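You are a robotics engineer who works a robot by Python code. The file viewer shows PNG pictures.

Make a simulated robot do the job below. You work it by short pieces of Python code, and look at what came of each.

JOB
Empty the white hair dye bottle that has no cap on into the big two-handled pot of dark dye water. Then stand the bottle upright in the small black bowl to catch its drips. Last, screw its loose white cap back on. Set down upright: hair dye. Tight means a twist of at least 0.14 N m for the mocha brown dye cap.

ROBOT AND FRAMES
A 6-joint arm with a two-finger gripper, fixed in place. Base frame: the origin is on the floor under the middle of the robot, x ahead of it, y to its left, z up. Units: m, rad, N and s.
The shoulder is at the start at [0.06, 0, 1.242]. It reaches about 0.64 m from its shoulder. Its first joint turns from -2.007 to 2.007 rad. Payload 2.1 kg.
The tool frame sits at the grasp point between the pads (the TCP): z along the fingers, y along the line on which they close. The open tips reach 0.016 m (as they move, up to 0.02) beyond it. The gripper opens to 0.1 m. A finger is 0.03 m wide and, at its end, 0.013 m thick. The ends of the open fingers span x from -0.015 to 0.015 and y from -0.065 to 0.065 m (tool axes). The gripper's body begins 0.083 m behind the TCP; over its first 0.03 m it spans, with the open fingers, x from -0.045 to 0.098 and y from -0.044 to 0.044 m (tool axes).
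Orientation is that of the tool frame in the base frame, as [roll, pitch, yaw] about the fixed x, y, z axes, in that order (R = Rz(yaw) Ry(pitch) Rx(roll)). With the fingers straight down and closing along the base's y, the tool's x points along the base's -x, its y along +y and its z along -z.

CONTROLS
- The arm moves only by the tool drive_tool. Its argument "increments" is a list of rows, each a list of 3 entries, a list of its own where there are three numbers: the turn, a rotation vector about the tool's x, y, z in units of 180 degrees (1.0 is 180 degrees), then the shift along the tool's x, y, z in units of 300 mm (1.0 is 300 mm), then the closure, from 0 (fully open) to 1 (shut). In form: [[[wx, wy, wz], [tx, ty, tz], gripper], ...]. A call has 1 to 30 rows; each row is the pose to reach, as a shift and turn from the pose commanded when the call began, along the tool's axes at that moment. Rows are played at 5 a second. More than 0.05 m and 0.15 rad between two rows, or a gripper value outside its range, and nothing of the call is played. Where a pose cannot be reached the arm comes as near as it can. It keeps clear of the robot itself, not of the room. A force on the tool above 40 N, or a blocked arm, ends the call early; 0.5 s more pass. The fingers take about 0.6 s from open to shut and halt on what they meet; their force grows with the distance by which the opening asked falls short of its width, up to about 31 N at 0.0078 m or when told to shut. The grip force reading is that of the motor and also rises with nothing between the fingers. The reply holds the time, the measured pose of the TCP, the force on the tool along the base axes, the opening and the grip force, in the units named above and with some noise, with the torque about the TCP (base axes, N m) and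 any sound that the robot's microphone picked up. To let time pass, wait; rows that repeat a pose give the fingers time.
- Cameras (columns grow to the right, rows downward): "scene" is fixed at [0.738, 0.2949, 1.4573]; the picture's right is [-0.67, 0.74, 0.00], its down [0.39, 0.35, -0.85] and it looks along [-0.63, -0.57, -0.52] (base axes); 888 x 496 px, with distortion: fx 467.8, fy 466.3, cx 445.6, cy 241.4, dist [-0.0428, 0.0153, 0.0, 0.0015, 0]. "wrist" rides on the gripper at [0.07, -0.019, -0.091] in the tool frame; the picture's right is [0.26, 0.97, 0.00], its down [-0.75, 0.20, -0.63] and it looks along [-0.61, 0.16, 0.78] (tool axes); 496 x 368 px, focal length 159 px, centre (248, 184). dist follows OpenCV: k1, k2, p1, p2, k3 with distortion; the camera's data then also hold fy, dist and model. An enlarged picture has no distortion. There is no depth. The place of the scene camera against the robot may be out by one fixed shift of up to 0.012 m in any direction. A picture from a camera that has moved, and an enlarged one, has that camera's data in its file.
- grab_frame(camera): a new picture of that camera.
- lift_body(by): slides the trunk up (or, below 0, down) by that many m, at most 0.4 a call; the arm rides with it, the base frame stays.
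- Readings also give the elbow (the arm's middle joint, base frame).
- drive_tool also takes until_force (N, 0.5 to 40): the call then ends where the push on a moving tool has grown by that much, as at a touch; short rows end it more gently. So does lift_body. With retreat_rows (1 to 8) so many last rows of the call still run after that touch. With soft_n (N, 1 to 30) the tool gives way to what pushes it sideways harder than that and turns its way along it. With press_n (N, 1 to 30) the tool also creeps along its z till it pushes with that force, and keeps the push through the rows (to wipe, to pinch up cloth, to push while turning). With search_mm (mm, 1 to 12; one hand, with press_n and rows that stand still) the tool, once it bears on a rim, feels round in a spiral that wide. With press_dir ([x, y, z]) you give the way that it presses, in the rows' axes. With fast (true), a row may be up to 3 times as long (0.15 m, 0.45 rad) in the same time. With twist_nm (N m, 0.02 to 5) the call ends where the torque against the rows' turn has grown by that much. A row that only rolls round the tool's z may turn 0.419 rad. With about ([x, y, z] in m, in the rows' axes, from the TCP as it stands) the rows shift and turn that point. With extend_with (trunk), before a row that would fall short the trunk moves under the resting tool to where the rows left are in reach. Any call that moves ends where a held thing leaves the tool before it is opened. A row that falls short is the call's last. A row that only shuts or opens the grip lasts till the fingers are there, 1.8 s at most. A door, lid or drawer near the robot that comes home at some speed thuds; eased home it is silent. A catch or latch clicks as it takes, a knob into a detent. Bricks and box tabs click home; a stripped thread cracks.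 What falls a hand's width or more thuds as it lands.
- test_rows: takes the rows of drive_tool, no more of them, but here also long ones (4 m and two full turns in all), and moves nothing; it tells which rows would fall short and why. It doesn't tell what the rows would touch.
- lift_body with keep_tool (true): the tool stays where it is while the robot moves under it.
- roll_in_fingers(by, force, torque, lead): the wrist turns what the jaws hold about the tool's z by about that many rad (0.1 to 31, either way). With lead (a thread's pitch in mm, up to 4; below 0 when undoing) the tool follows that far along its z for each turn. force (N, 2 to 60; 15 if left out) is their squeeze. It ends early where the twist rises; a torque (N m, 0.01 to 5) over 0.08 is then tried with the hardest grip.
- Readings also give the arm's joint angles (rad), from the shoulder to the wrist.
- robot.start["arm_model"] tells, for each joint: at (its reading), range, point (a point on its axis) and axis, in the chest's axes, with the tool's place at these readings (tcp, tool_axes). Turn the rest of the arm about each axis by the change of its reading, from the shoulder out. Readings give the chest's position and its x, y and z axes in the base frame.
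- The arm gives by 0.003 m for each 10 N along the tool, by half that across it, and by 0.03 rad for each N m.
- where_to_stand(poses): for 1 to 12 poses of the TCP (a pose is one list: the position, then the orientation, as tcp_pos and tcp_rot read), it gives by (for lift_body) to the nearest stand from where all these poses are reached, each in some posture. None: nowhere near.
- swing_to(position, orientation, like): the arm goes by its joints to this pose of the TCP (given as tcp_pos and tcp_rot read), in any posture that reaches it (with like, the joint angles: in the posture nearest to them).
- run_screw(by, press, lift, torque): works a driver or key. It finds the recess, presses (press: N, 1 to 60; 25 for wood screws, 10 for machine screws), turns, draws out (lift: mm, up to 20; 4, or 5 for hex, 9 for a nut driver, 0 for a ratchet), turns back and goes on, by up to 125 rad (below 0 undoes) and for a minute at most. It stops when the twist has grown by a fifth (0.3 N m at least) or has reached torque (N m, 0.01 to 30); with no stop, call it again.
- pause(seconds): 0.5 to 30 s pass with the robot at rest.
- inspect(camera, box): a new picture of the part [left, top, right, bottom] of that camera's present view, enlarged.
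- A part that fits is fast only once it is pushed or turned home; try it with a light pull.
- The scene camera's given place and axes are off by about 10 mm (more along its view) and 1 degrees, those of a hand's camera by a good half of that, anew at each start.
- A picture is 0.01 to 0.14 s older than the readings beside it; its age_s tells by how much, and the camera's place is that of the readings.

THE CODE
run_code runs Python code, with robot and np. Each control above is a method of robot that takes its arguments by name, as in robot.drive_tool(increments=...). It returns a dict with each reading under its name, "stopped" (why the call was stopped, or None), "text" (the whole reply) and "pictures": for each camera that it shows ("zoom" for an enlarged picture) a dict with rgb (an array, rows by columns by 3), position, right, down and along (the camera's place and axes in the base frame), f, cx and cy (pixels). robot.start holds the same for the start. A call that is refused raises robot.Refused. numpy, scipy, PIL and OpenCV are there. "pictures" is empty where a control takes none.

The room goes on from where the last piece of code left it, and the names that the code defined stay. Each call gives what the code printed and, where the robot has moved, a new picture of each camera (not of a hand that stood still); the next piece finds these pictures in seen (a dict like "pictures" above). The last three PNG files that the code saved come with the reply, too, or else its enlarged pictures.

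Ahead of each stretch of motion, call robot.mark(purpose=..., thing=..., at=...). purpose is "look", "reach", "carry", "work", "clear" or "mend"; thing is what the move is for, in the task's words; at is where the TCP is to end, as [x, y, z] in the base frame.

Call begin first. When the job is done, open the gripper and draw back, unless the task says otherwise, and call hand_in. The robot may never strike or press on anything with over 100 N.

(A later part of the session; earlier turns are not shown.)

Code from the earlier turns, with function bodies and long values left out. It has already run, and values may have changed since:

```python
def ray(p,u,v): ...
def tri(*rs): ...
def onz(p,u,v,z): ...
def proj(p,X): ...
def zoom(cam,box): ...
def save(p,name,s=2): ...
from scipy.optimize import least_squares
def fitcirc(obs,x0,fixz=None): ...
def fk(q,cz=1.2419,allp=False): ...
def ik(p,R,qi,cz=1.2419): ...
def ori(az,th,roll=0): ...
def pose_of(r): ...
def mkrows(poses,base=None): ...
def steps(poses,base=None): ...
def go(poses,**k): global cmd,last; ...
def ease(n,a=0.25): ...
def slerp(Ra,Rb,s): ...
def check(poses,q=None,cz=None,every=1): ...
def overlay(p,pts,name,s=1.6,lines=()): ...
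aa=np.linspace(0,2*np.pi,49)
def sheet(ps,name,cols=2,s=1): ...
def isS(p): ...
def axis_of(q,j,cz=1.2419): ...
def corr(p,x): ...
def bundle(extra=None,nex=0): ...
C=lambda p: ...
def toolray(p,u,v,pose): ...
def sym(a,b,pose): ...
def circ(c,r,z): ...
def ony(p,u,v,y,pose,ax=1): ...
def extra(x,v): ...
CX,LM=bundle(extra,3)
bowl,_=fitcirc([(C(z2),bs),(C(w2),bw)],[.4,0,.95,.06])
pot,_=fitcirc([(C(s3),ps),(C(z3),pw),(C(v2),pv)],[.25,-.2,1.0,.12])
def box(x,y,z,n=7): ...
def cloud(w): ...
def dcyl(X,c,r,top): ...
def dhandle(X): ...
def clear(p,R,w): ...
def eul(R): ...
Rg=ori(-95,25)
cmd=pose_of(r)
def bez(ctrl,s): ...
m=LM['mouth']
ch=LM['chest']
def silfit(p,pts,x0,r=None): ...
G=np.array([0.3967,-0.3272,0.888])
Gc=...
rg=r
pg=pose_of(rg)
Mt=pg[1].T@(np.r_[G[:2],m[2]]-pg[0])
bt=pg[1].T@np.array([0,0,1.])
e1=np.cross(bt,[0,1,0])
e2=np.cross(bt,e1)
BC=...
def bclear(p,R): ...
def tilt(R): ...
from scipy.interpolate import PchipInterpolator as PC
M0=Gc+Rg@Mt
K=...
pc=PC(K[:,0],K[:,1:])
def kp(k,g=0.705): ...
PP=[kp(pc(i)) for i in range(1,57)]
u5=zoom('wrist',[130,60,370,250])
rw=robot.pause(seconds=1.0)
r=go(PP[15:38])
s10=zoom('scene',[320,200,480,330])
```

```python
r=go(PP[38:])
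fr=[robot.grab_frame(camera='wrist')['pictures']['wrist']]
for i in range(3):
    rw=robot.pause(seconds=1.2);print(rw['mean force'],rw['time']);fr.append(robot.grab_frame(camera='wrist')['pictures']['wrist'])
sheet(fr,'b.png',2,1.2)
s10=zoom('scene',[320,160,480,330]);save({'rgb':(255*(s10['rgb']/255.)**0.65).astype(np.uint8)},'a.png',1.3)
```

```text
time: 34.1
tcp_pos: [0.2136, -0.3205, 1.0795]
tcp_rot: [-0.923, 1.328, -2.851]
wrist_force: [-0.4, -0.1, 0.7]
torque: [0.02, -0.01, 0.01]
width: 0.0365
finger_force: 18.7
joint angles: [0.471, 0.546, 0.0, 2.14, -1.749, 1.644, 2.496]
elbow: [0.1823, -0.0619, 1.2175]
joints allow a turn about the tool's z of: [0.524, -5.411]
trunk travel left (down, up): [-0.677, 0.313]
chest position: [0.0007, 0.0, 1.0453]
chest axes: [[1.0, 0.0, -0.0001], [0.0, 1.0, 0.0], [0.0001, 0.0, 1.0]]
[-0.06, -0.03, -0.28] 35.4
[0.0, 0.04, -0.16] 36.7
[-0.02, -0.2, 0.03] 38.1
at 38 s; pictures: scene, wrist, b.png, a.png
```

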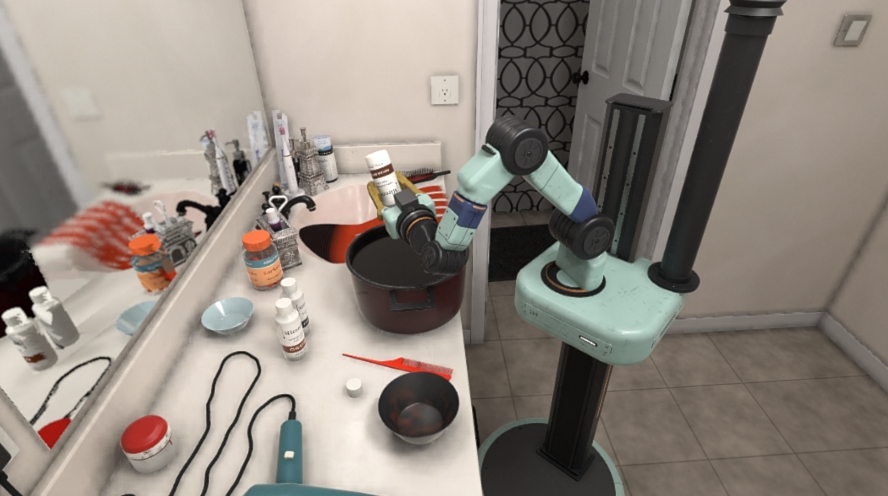

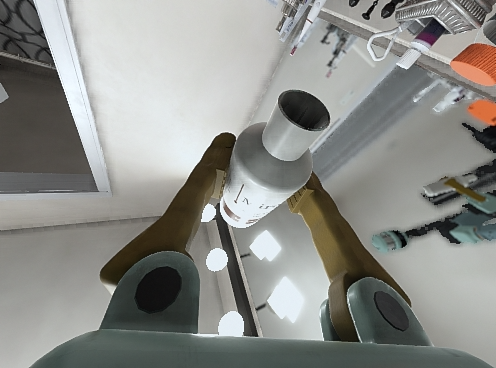

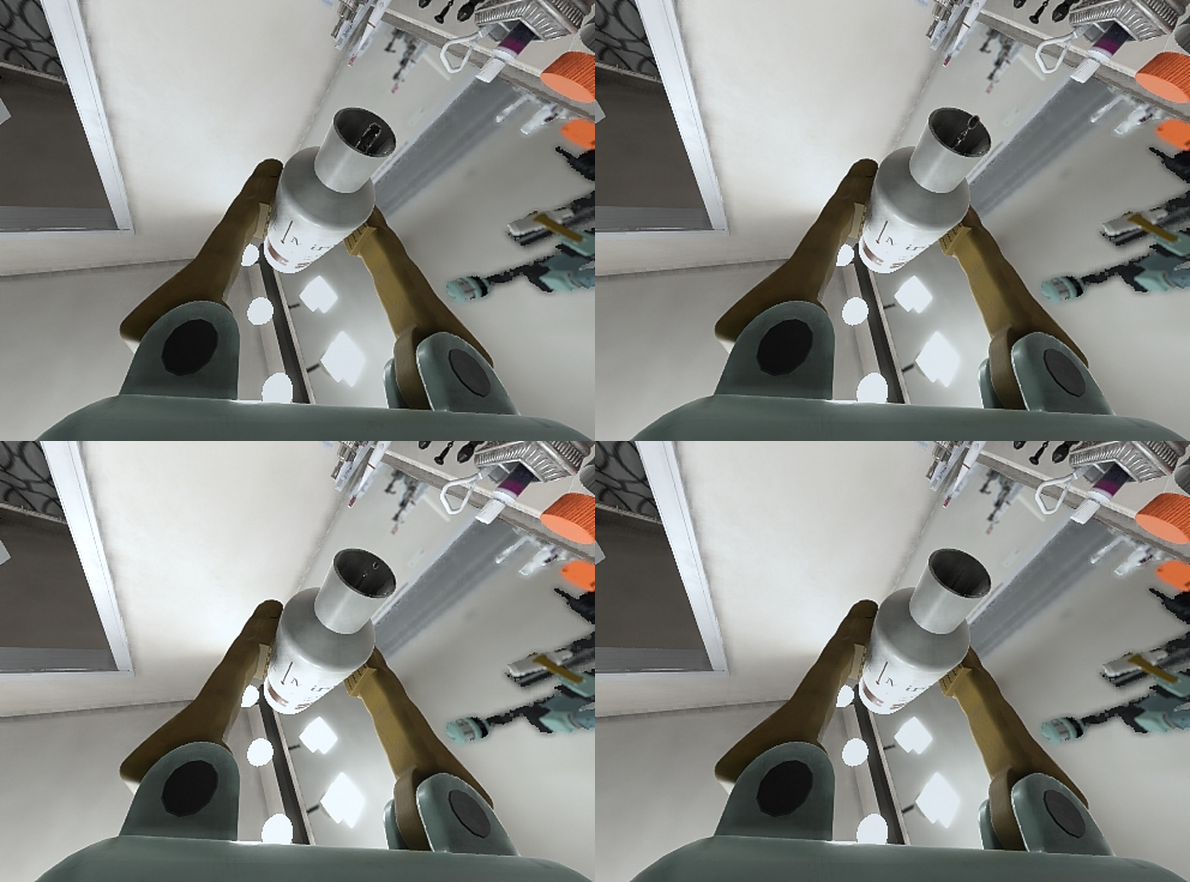

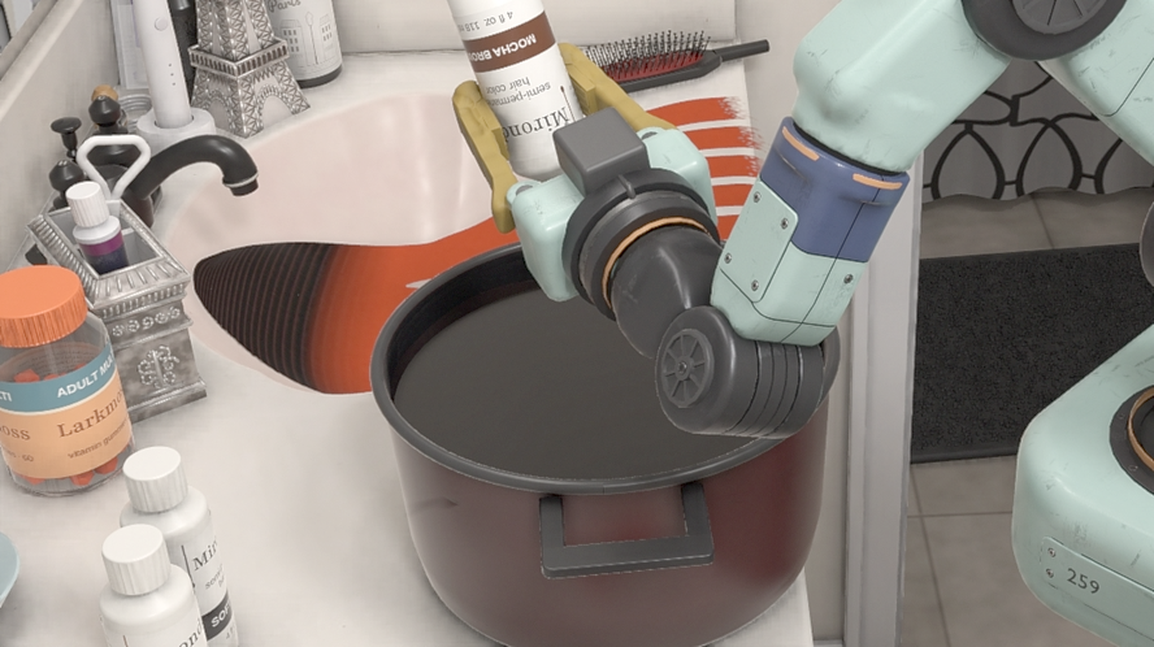

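```python
fr=[]
for i in range(2):
    rw=robot.pause(seconds=1.5);print(rw['mean force'],rw['time'],rw['finger_force']);fr.append(zoom('wrist',[240,60,380,170]))
sheet(fr,'b.png',2,1.2)
Mb=np.r_[bowl[:2],M0[2]+0.014]
K2=np.array([[0,*K[-1,1:]],[3,.213,-.298,1.03,-110,-2,156],[9,.22,-.298,1.035,-108,14,115],[15,.228,-.292,1.07,-105,23,70],[20,.255,-.262,1.105,-99,25,33],[25,.335,-.165,1.112,-85,25,6],[29,.395,-.08,1.09,-73,25,0],[32,Mb[0]-.001,Mb[1]-.001,1.035,-70,25,0],[35,Mb[0],Mb[1],.98,-70,25,0],[38,*Mb,-70,25,0]])
pc2=PC(K2[:,0],K2[:,1:]);PB=[kp(pc2(i)) for i in range(1,39)]
print(steps(PB))
for i,(p,R,g) in enumerate(PB):
    if i%2==1: print(i+1,p,tilt(R),clear(p,R,0.04),bclear(p,R))
check(PB,every=4)
print(robot.test_rows(increments=mkrows(PB[1::2]+[(PB[-1][0]-[0,0,.02],PB[-1][1],.705)]))['text'])
```

```text
[0.08, 0.08, -0.23] 39.6 19.0
[-0.12, 0.19, -0.03] 41.1 19.1
(np.float64(0.0297), 0.144)
2 [ 0.2194 -0.3251  1.0778] 152 [ 26  51 205 197 160] [ 74 144 226 201]
4 [ 0.2275 -0.3314  1.0722] 142 [ 38  60 199 190 171] [ 73 143 219 194]
6 [ 0.2376 -0.3374  1.0639] 128 [ 53  78 191 181 186] [ 72 141 209 181]
8 [ 0.248  -0.3406  1.0536] 113 [ 64  89 181 166 196] [ 73 140 185 153]
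10 [ 0.2565 -0.3399  1.0447] 99 [ 54  86 176 155 202] [ 70 135 158 125]
12 [ 0.2625 -0.3349  1.0421] 84 [ 53  87 178 153 208] [ 65 133 138 107]
14 [ 0.2663 -0.3262  1.0434] 70 [ 53  88 185 159 205] [ 50 128 128 102]
16 [ 0.269  -0.3145  1.0461] 56 [ 55  93 192 169 205] [ 41 112 125 108]
18 [ 0.2734 -0.2956  1.0528] 42 [ 63 101 195 177 208] [ 38  86 129 114]
20 [ 0.2801 -0.2727  1.0568] 30 [ 71 105 188 178 202] [ 37  63 132 124]
22 [ 0.2978 -0.2368  1.0565] 18 [ 75  95 181 184 190] [ 35  48 139 144]
24 [ 0.326  -0.19    1.0569] 8 [ 81  92 189 208 181] [ 42  48 158 176]
26 [ 0.3553 -0.1452  1.055 ] 3 [ 95  93 211 241 176] [ 75  53 181 210]
28 [ 0.3856 -0.0986  1.043 ] 0 [125 103 240 271 164] [119  84 211 248]
30 [ 0.403  -0.0728  1.0207] 0 [141 110 248 280 143] [147 107 230 270]
32 [ 0.4111 -0.061   0.9797] 0 [145 108 240 277 105] [161 120 240 281]
34 [ 0.412  -0.0602  0.9398] 0 [142 102 233 271  68] [162 121 240 282]
36 [ 0.4121 -0.06    0.9142] 0 [142 102 232 270  46] [162 122 241 282]
38 [ 0.4121 -0.06    0.9007] 0 [142 104 232 270  36] [162 122 241 282]
0 [ 0.216 -0.322  1.08 ] [ 0.47  0.53  2.12 -1.73  1.61  2.39] 0.0 wrist [ 0.291 -0.117  1.056]
4 [ 0.232 -0.335  1.068] [ 0.48  0.5   1.99 -1.64  1.44  1.86] 0.0 wrist [ 0.306 -0.128  1.081]
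8 [ 0.253 -0.341  1.049] [ 0.49  0.49  1.87 -1.52  1.28  1.2 ] 0.0 wrist [ 0.319 -0.138  1.102]
12 [ 0.265 -0.331  1.043] [ 0.47  0.45  1.83 -1.4   1.2   0.55] 0.0 wrist [ 0.322 -0.134  1.121]
16 [ 0.271 -0.306  1.049] [ 0.41  0.35  1.89 -1.33  1.18 -0.04] 0.0 wrist [ 0.317 -0.11   1.139]
20 [ 0.287 -0.257  1.057] [ 0.23  0.24  2.   -1.28  1.22 -0.52] 0.0 wrist [ 0.311 -0.059  1.15 ]
24 [ 0.34  -0.168  1.057] [-0.12  0.27  1.96 -1.2   1.33 -0.85] 0.0 wrist [0.323 0.031 1.15 ]
28 [ 0.396 -0.083  1.035] [-0.37  0.45  1.8  -1.18  1.36 -0.93] 0.0 wrist [0.338 0.107 1.128]
32 [ 0.412 -0.061  0.96 ] [-0.42  0.7   1.78 -1.24  1.27 -0.69] 0.0 wrist [0.343 0.127 1.053]
36 [ 0.412 -0.06   0.906] [-0.42  0.88  1.76 -1.29  1.23 -0.54] 0.0 wrist [0.344 0.127 0.999]
37 [ 0.412 -0.06   0.901] [-0.42  0.9   1.75 -1.29  1.22 -0.52] 0.0 wrist [0.344 0.127 0.994]
every row is in reach
at 41 s; pictures: scene, wrist, b.png
```

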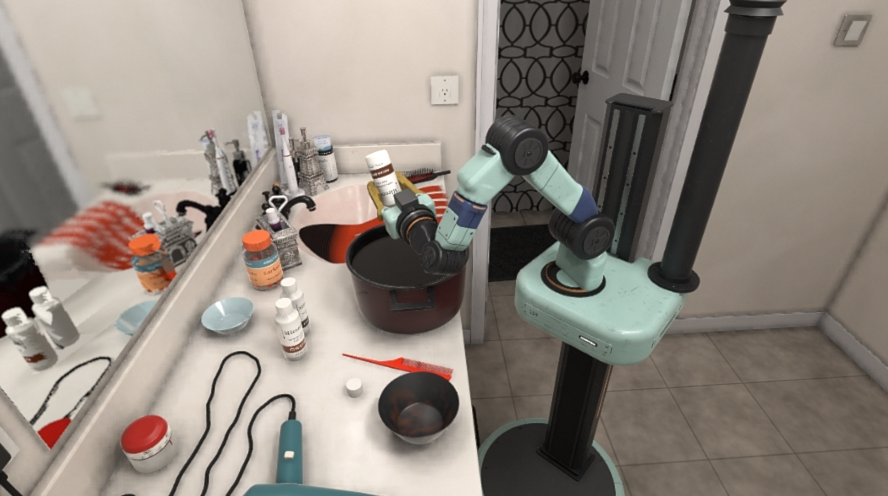

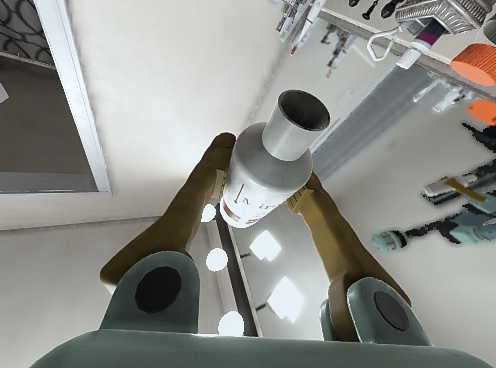

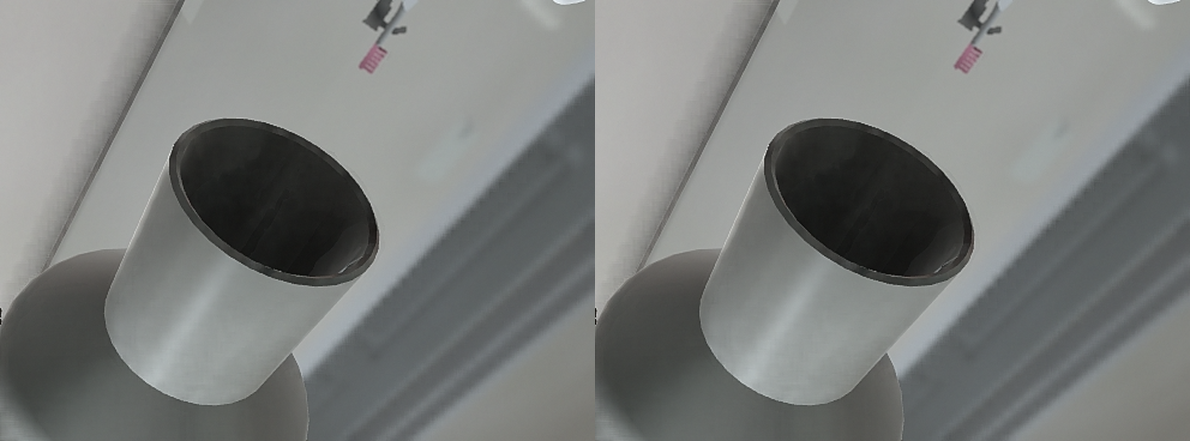

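```python
robot.mark(purpose='carry',thing='white hair dye bottle, into the small black bowl',at=(PB[-1][0]-[0,0,.011]).tolist())
r=go(PB[:17])
if not r['stopped']: r=go(PB[17:])
rb=r
u6=zoom('wrist',[130,60,370,250]);save(u6,'b.png',2)
s11=zoom('scene',[360,330,480,455])
pb=pose_of(r);Mw=pb[0]+pb[1]@Mt;print(Mw,pb[1]@bt)
overlay(C(s11),[],'a.png',1.5,lines=[circ(Mw,.01,Mw[2]),circ(Mw,.0217,Mw[2]-.118),circ(bowl,.0615,bowl[2])])
```

```text
time: 44.9
tcp_pos: [0.2696, -0.3076, 1.0484]
tcp_rot: [-2.067, -0.556, -3.092]
wrist_force: [0.7, -0.4, -0.5]
torque: [-0.01, 0.0, 0.02]
width: 0.0365
finger_force: 18.9
joint angles: [0.41, 0.349, 0.0, 1.901, -1.34, 1.176, -0.023]
elbow: [0.1527, -0.0406, 1.24]
joints allow a turn about the tool's z of: [2.967, -2.967]
trunk travel left (down, up): [-0.677, 0.313]
chest position: [0.0006, 0.0001, 1.0453]
chest axes: [[1.0, 0.0, 0.0], [0.0, 1.0, -0.0001], [0.0, 0.0001, 1.0]]
time: 49.5
tcp_pos: [0.4116, -0.0588, 0.9008]
tcp_rot: [-3.14, -1.136, -1.217]
wrist_force: [0.7, -0.7, 0.5]
torque: [-0.04, 0.02, 0.04]
width: 0.0365
finger_force: 19.4
joint angles: [-0.424, 0.895, 0.0, 1.761, -1.299, 1.22, -0.517]
elbow: [0.2338, 0.0788, 1.1571]
joints allow a turn about the tool's z of: [3.491, -2.443]
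trunk travel left (down, up): [-0.677, 0.313]
chest position: [0.0007, 0.0001, 1.0453]
chest axes: [[1.0, 0.0, -0.0001], [0.0, 1.0, -0.0001], [0.0001, 0.0001, 1.0]]
[ 0.4104 -0.0556  0.9561] [-0.0018  0.0036  1.    ]
at 49 s; pictures: scene, wrist, b.png, a.png
```

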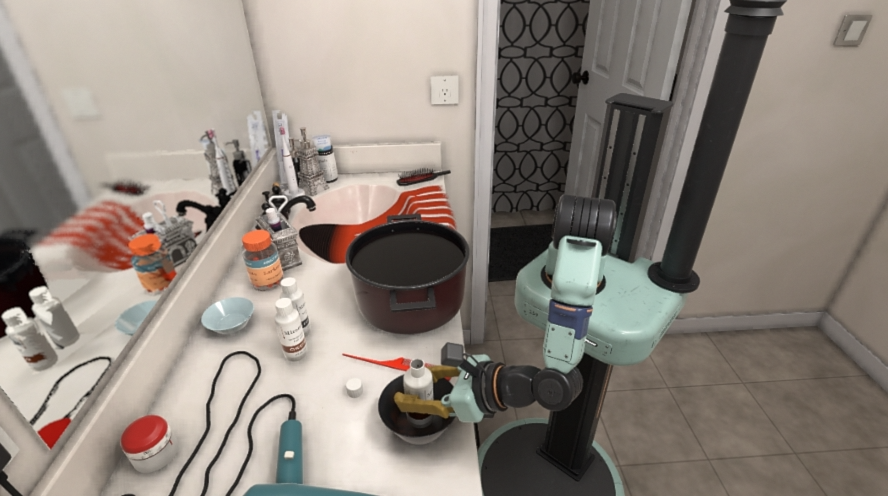

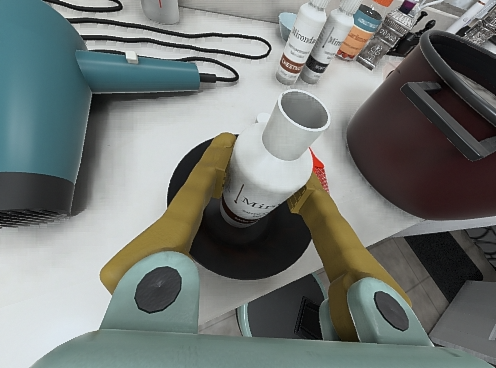

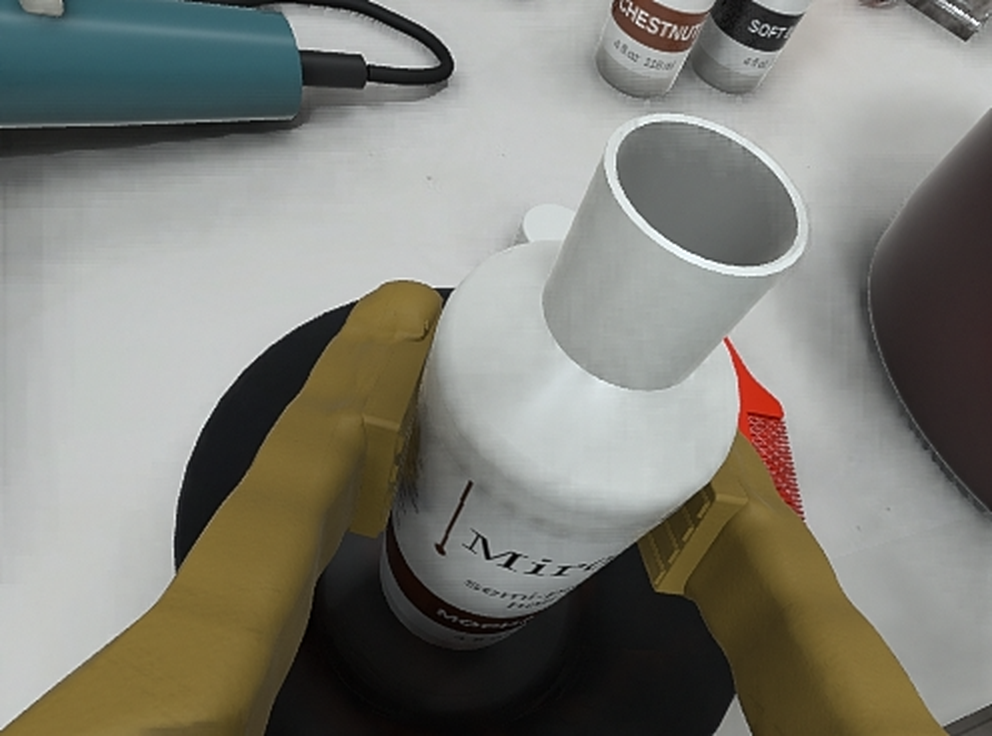

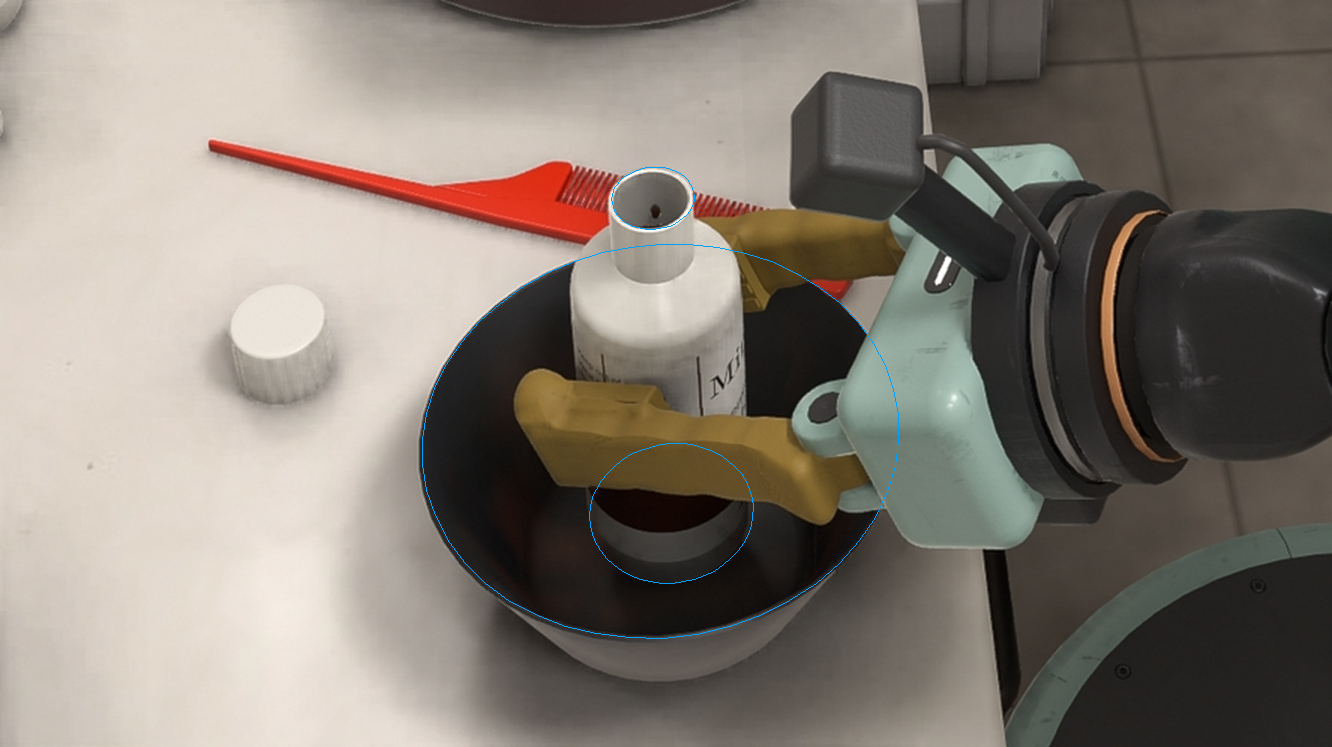

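```python
p0,R0=cmd
P=[(p0-[0,0,d],R0,0.705) for d in(.003,.006,.008,.010,.0115,.013,.0145,.016,.017)]
r=go(P,until_force=2.5);print(r['stopped'])
```

```text
time: 51.2
tcp_pos: [0.4122, -0.06, 0.8903]
tcp_rot: [-3.14, -1.135, -1.216]
wrist_force: [0.2, 0.5, 0.5]
torque: [0.04, -0.04, 0.01]
width: 0.0365
finger_force: 19.3
joint angles: [-0.422, 0.934, 0.0, 1.751, -1.311, 1.211, -0.489]
elbow: [0.2364, 0.0775, 1.1497]
joints allow a turn about the tool's z of: [3.491, -2.443]
trunk travel left (down, up): [-0.68, 0.31]
chest position: [0.0006, 0.0002, 1.0453]
chest axes: [[1.0, 0.0, 0.0001], [0.0, 1.0, -0.0002], [-0.0001, 0.0002, 1.0]]
stopped in row 6: the force on the tool changed by as much as was asked; the commanded pose now lies on the row's line, as far along as the tool got
stopped in row 6: the force on the tool changed by as much as was asked; the commanded pose now lies on the row's line, as far along as the tool got
at 51 s; pictures: scene, wrist
```

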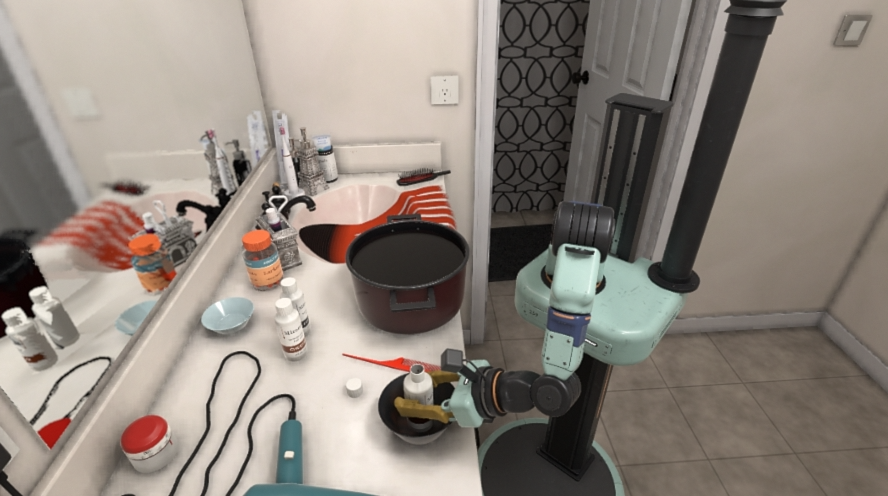

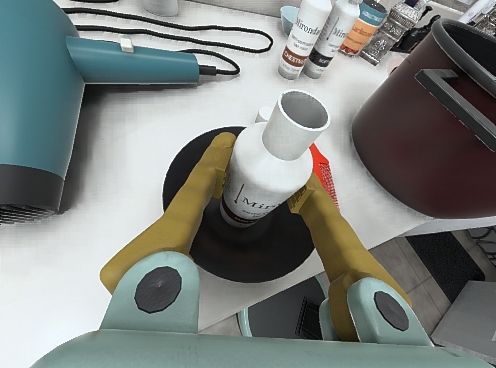

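```python
rset=r;pb=pose_of(r);Mw=pb[0]+pb[1]@Mt;print(Mw)
cmd=(np.r_[p0[:2],pb[0][2]],R0)
robot.mark(purpose='clear',thing='white hair dye bottle',at=(cmd[0]+[0,0,.09]).tolist())
r=go([(cmd[0],R0,0.6),(cmd[0],R0,0.47)])
u7=zoom('wrist',[130,60,370,250]);overlay(C(u7),[],'b.png',2.5,lines=[circ(Mw,.01,Mw[2]),circ(LM['cap'],.0135,LM['cap'][2])])
s12=zoom('scene',[385,355,455,435])
overlay(C(s12),[],'a.png',1.5,lines=[circ(Mw,.01,Mw[2])])
capc=np.r_[LM['cap'][:2],0.830]
for th in(90,88,87,86,85,84):
    R=ori(-46,th);pc_=capc-0.013*R[:,2]
    print(th,ik(pc_,R,[.4,1.2,0,.8,0,1.2,-2.7],1.0453),robot.test_rows(increments=mkrows([(cmd[0]+[0,0,.09],R0,.47),(pc_+[-.01,.005,.06],R,.5),(pc_,R,.5)]))['text'])
```

```text
[ 0.411  -0.0568  0.9456]
time: 52.6
tcp_pos: [0.4122, -0.0596, 0.8902]
tcp_rot: [3.141, -1.136, -1.216]
wrist_force: [-0.7, -0.1, -0.1]
mean force: [0.23, 0.01, 0.03]
torque: [0.02, 0.03, 0.0]
width: 0.0535
finger_force: 0.1
joint angles: [-0.424, 0.935, 0.0, 1.749, -1.309, 1.213, -0.489]
elbow: [0.2365, 0.078, 1.1472]
joints allow a turn about the tool's z of: [3.491, -2.443]
trunk travel left (down, up): [-0.68, 0.31]
chest position: [0.0006, 0.0002, 1.0453]
chest axes: [[1.0, 0.0, 0.0], [0.0, 1.0, -0.0002], [0.0, 0.0002, 1.0]]
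90 (array([ 0.4526,  1.2929,  0.    ,  0.4917, -0.0002,  1.357 , -2.7913]), 5.312937665744831e-11) every row is in reach
88 (array([ 0.4458,  1.1841,  0.    ,  0.7177, -0.0132,  1.2072, -2.7801]), 1.0081535938519685e-10) every row is in reach
87 (array([ 0.4424,  1.1472,  0.    ,  0.7947, -0.0204,  1.1508, -2.7733]), 9.306870229710599e-11) every row is in reach
86 (array([ 0.4389,  1.1154,  0.    ,  0.8615, -0.0281,  1.0996, -2.7657]), 2.6415781046268473e-08) every row is in reach
85 (array([ 0.4353,  1.0871,  0.    ,  0.9215, -0.0363,  1.0518, -2.7573]), 9.552238063956452e-13) every row is in reach
84 (array([ 0.4316,  1.0615,  0.    ,  0.9763, -0.0451,  1.0066, -2.7481]), 9.06218000851006e-13) every row is in reach
at 53 s; pictures: scene, wrist, b.png, a.png
```

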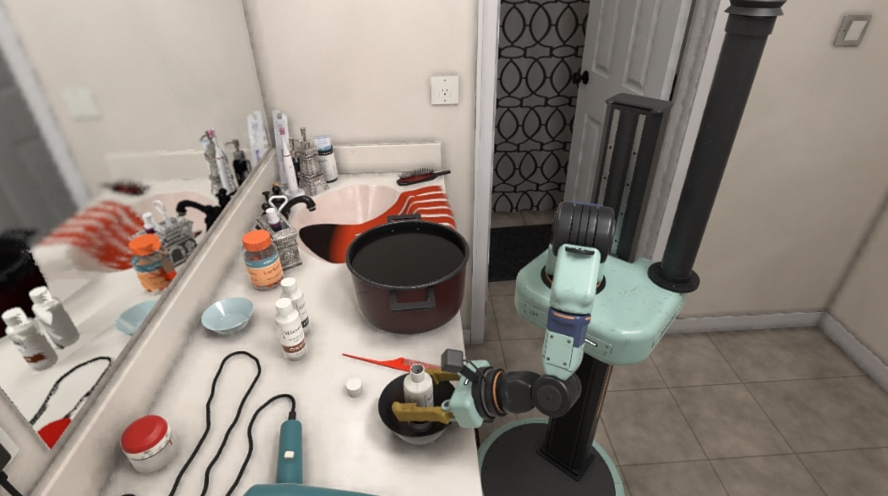

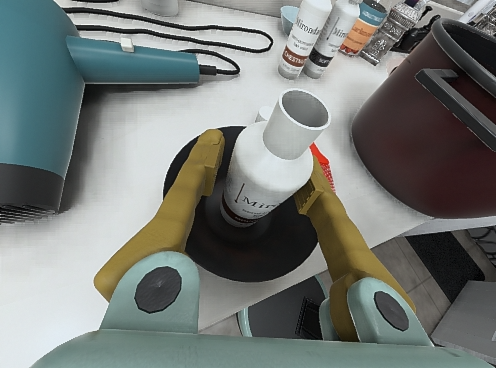

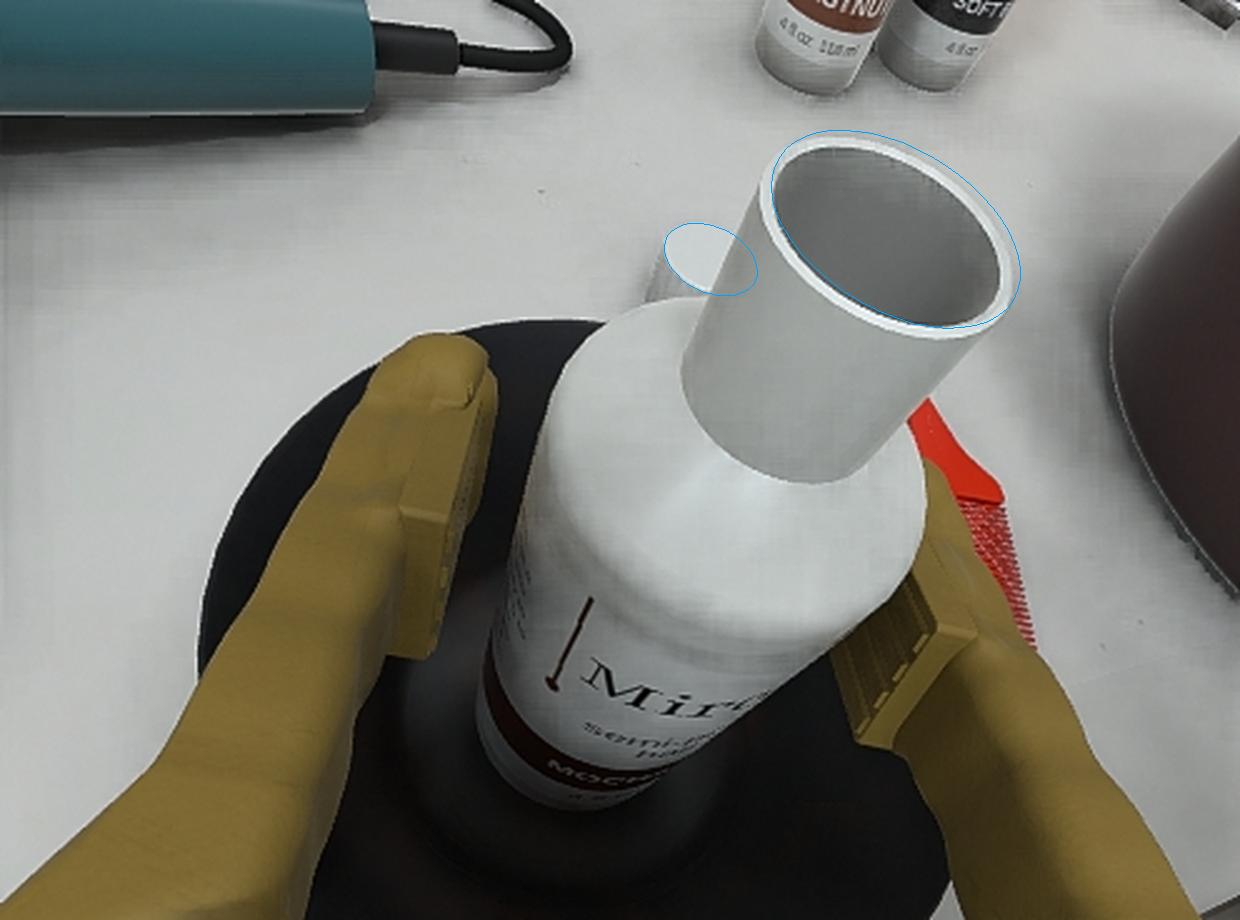

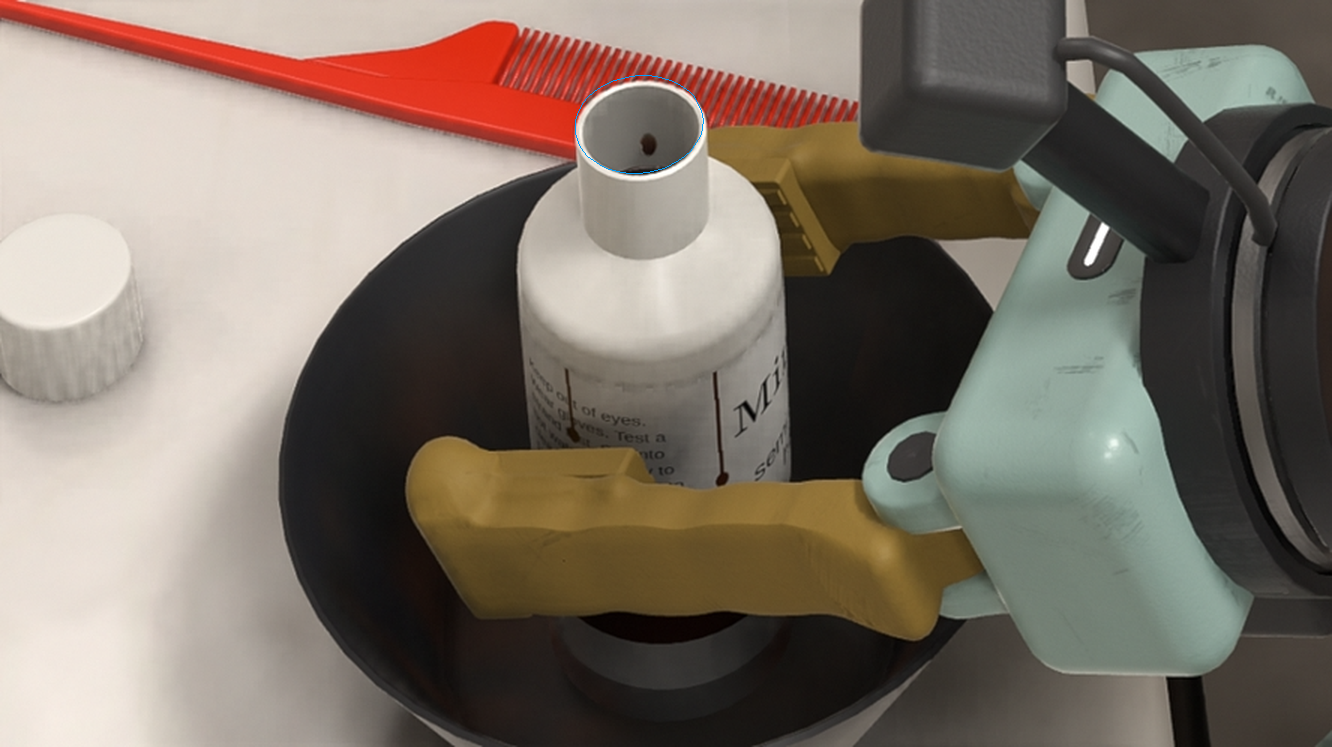

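```python
def fitring(obs,x0,r):
    def f(x):
        return [np.linalg.norm(onz(C(p),u,v,x[2])[:2]-x[:2])-r for p,pts in obs for u,v in pts]
    s=least_squares(f,x0);return s.x,np.round(s.fun*1000,2)
ring_s=np.array([(576,133),(642,81),(706,128),(640,181)])/1.5
ring_w=np.array([(760,196),(830,136),(1011,283),(942,339)])/2.5
Mw,e=fitring([(s12,ring_s),(u7,ring_w)],Mw,0.01);print(Mw,e)
c0=cmd[0];cp=LM['cap']
K3=np.array([[0,*c0,-70,25,.47],[1,c0[0],c0[1],c0[2]+.007,-70,25,.47],[4,c0[0]-.001,c0[1]+.002,c0[2]+.06,-70,30,.47],[7,c0[0]+.003,c0[1]-.012,.985,-67,44,.47],[11,.428,-.133,.98,-57,70,.5],[14,.437,-.174,.94,-49,85,.52],[17,cp[0],cp[1],.89,-46,90,.53],[19,cp[0],cp[1],.875,-46,90,.53]])
pc3=PC(K3[:,0],K3[:,1:]);P=[(k[:3],ori(k[3],k[4]),k[5]) for k in pc3(np.arange(1,20))]
print(steps(P));mn=9
for p,R,g in P:
    b,f=cloud(0.1*(1-g));X=np.vstack([b,f])@R.T+p
    db=min(dcyl(X,Mw,.0217,.922),dcyl(X,Mw,.01,.946));mn=min(mn,db,clear(p,R,.05).min()/1000)
    print(p,clear(p,R,.05),round(db,3))
t=robot.test_rows(increments=mkrows(P))['text'];print(t)
if mn>0.003 and t.startswith('every') and steps(P)[1]<0.15:
    robot.mark(purpose='reach',thing='loose white cap',at=[cp[0],cp[1],0.843])
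    r=go(P);rc=r
    u8=zoom('wrist',[170,100,340,230]);overlay(C(u8),[],'b.png',2.5,lines=[circ(cp,.0135,cp[2])])
    s13=zoom('scene',[315,340,395,405]);overlay(C(s13),[],'a.png',1.5,lines=[circ(cp,.0135,cp[2])])
```

```text
[ 0.4115 -0.0558  0.9453] [ 0.22  0.14  0.07  0.27 -0.07  0.12  0.1   0.18]
(np.float64(0.022), 0.1302)
[ 0.4121 -0.06    0.8973] [137 100 231 268  34] 0.006
[ 0.4118 -0.0595  0.9121] [137  97 232 269  46] 0.006
[ 0.4114 -0.0586  0.9324] [138  97 234 270  66] 0.005
[ 0.4111 -0.058   0.9503] [138  98 236 272  86] 0.009
[ 0.4117 -0.0601  0.9655] [138  99 236 272 105] 0.017
[ 0.4132 -0.0653  0.9791] [137 101 233 268 125] 0.022
[ 0.4151 -0.072   0.985 ] [134  99 226 262 138] 0.026
[ 0.4176 -0.0828  0.9847] [129  92 214 250 146] 0.029
[ 0.4209 -0.0988  0.9837] [121  82 197 233 156] 0.037
[ 0.4246 -0.1167  0.9821] [114  73 178 214 164] 0.047
[ 0.428 -0.133  0.98 ] [108  65 160 197 170] 0.058
[ 0.4315 -0.1488  0.9719] [100  57 142 179 168] 0.063
[ 0.4348 -0.1641  0.9564] [ 93  53 122 161 159] 0.068
[ 0.437 -0.174  0.94 ] [ 88  52 110 150 146] 0.074
[ 0.4381 -0.1791  0.9227] [ 85  53 105 144 131] 0.076
[ 0.4389 -0.1829  0.9042] [ 83  55 100 139 115] 0.078
[ 0.4392 -0.1844  0.89  ] [ 81  55  95 136 102] 0.078
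[ 0.4392 -0.1844  0.8809] [ 80  53  90 135  93] 0.074
[ 0.4392 -0.1844  0.875 ] [ 80  51  87 135  87] 0.071
every row is in reach
time: 56.8
tcp_pos: [0.4375, -0.1833, 0.873]
tcp_rot: [3.141, -0.004, -0.801]
wrist_force: [0.2, -0.3, 1.0]
torque: [0.03, -0.02, 0.01]
width: 0.0475
finger_force: 0.0
joint angles: [0.452, 1.229, 0.0, 0.469, 0.0, 1.44, -2.793]
elbow: [0.2547, -0.0928, 1.0888]
joints allow a turn about the tool's z of: [5.76, -0.175]
trunk travel left (down, up): [-0.68, 0.31]
chest position: [0.0009, 0.0004, 1.0438]
chest axes: [[1.0, 0.0, 0.0], [0.0, 1.0, -0.0001], [0.0, 0.0001, 1.0]]
at 57 s; pictures: scene, wrist, b.png, a.png
```

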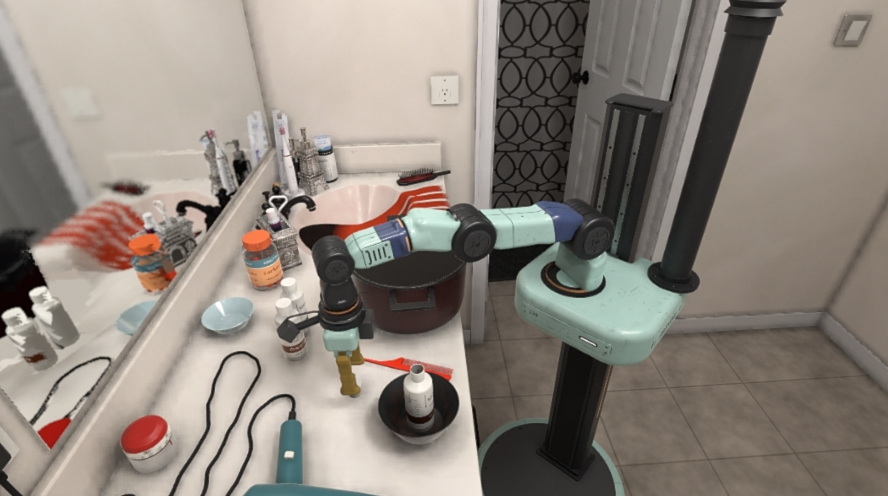

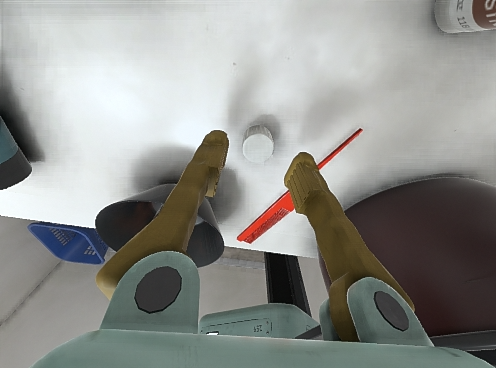

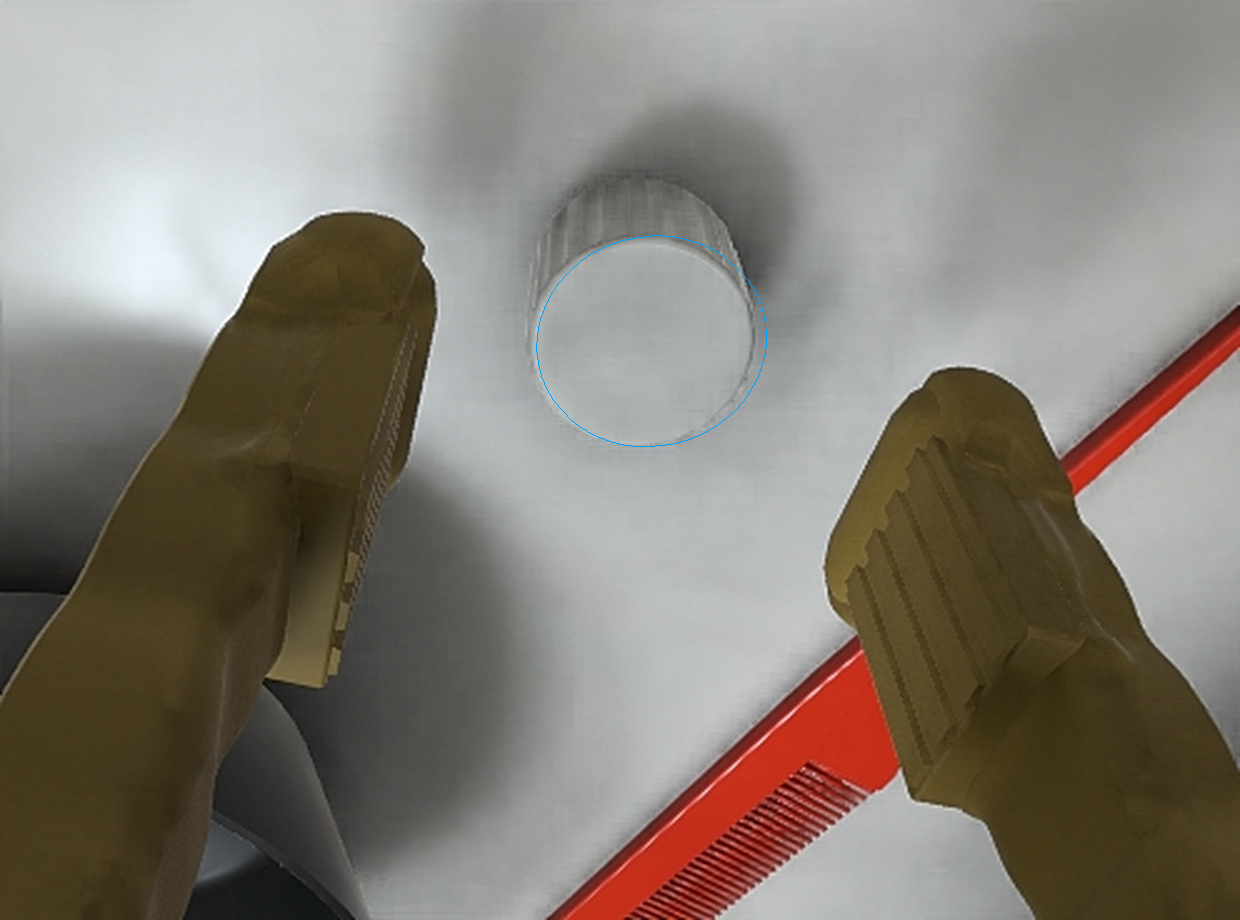

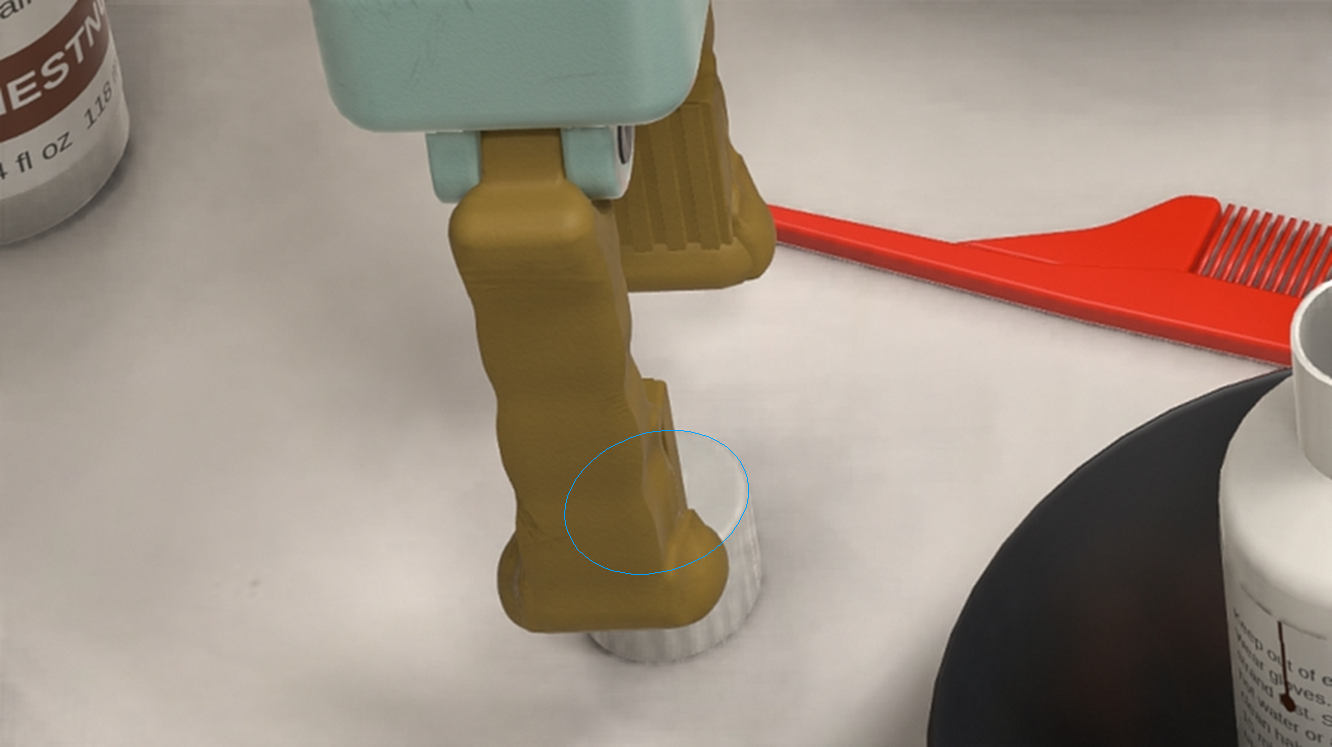

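```python
pq=pose_of(rc)
print('near tip x',ony(s13,498/1.5,580/1.5,-0.033,pq),ony(s13,728/1.5,570/1.5,-0.033,pq),'far',ony(s13,775/1.5,235/1.5,0.033,pq))
Rc=ori(-46,90)
tg=np.array([cp[0]+0.0005,cp[1]-0.0002,0.8425])
P=[(cmd[0]+s*(tg-cmd[0]),Rc,0.53+0.1*s) for s in ease(7)]
r=go(P,until_force=4);pq=pose_of(r);print('cap in tool',pq[1].T@(cp-pq[0]))
u8=zoom('wrist',[170,100,340,230]);overlay(C(u8),[],'b.png',2.5,lines=[circ(cp,.0135,cp[2])])
s13=zoom('scene',[315,350,395,415]);overlay(C(s13),[],'a.png',1.5,lines=[circ(cp,.0135,cp[2])])
```

```text
near tip x [ 0.0175 -0.033   0.0122] [-0.0149 -0.033   0.0118] far [-0.0141  0.033   0.0148]
time: 59.0
tcp_pos: [0.4403, -0.1847, 0.8417]
tcp_rot: [3.141, -0.002, -0.801]
wrist_force: [-0.7, -0.4, 0.5]
torque: [-0.03, 0.01, 0.0]
width: 0.0365
finger_force: 0.0
joint angles: [0.45, 1.3, 0.0, 0.471, -0.002, 1.368, -2.793]
elbow: [0.2567, -0.0969, 1.074]
joints allow a turn about the tool's z of: [5.76, -0.175]
trunk travel left (down, up): [-0.68, 0.31]
chest position: [0.0009, 0.0003, 1.0437]
chest axes: [[1.0, 0.0, 0.0], [0.0, 1.0, 0.0], [0.0, 0.0, 1.0]]
cap in tool [-0.001   0.0006  0.0032]
at 59 s; pictures: scene, wrist, b.png, a.png
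```

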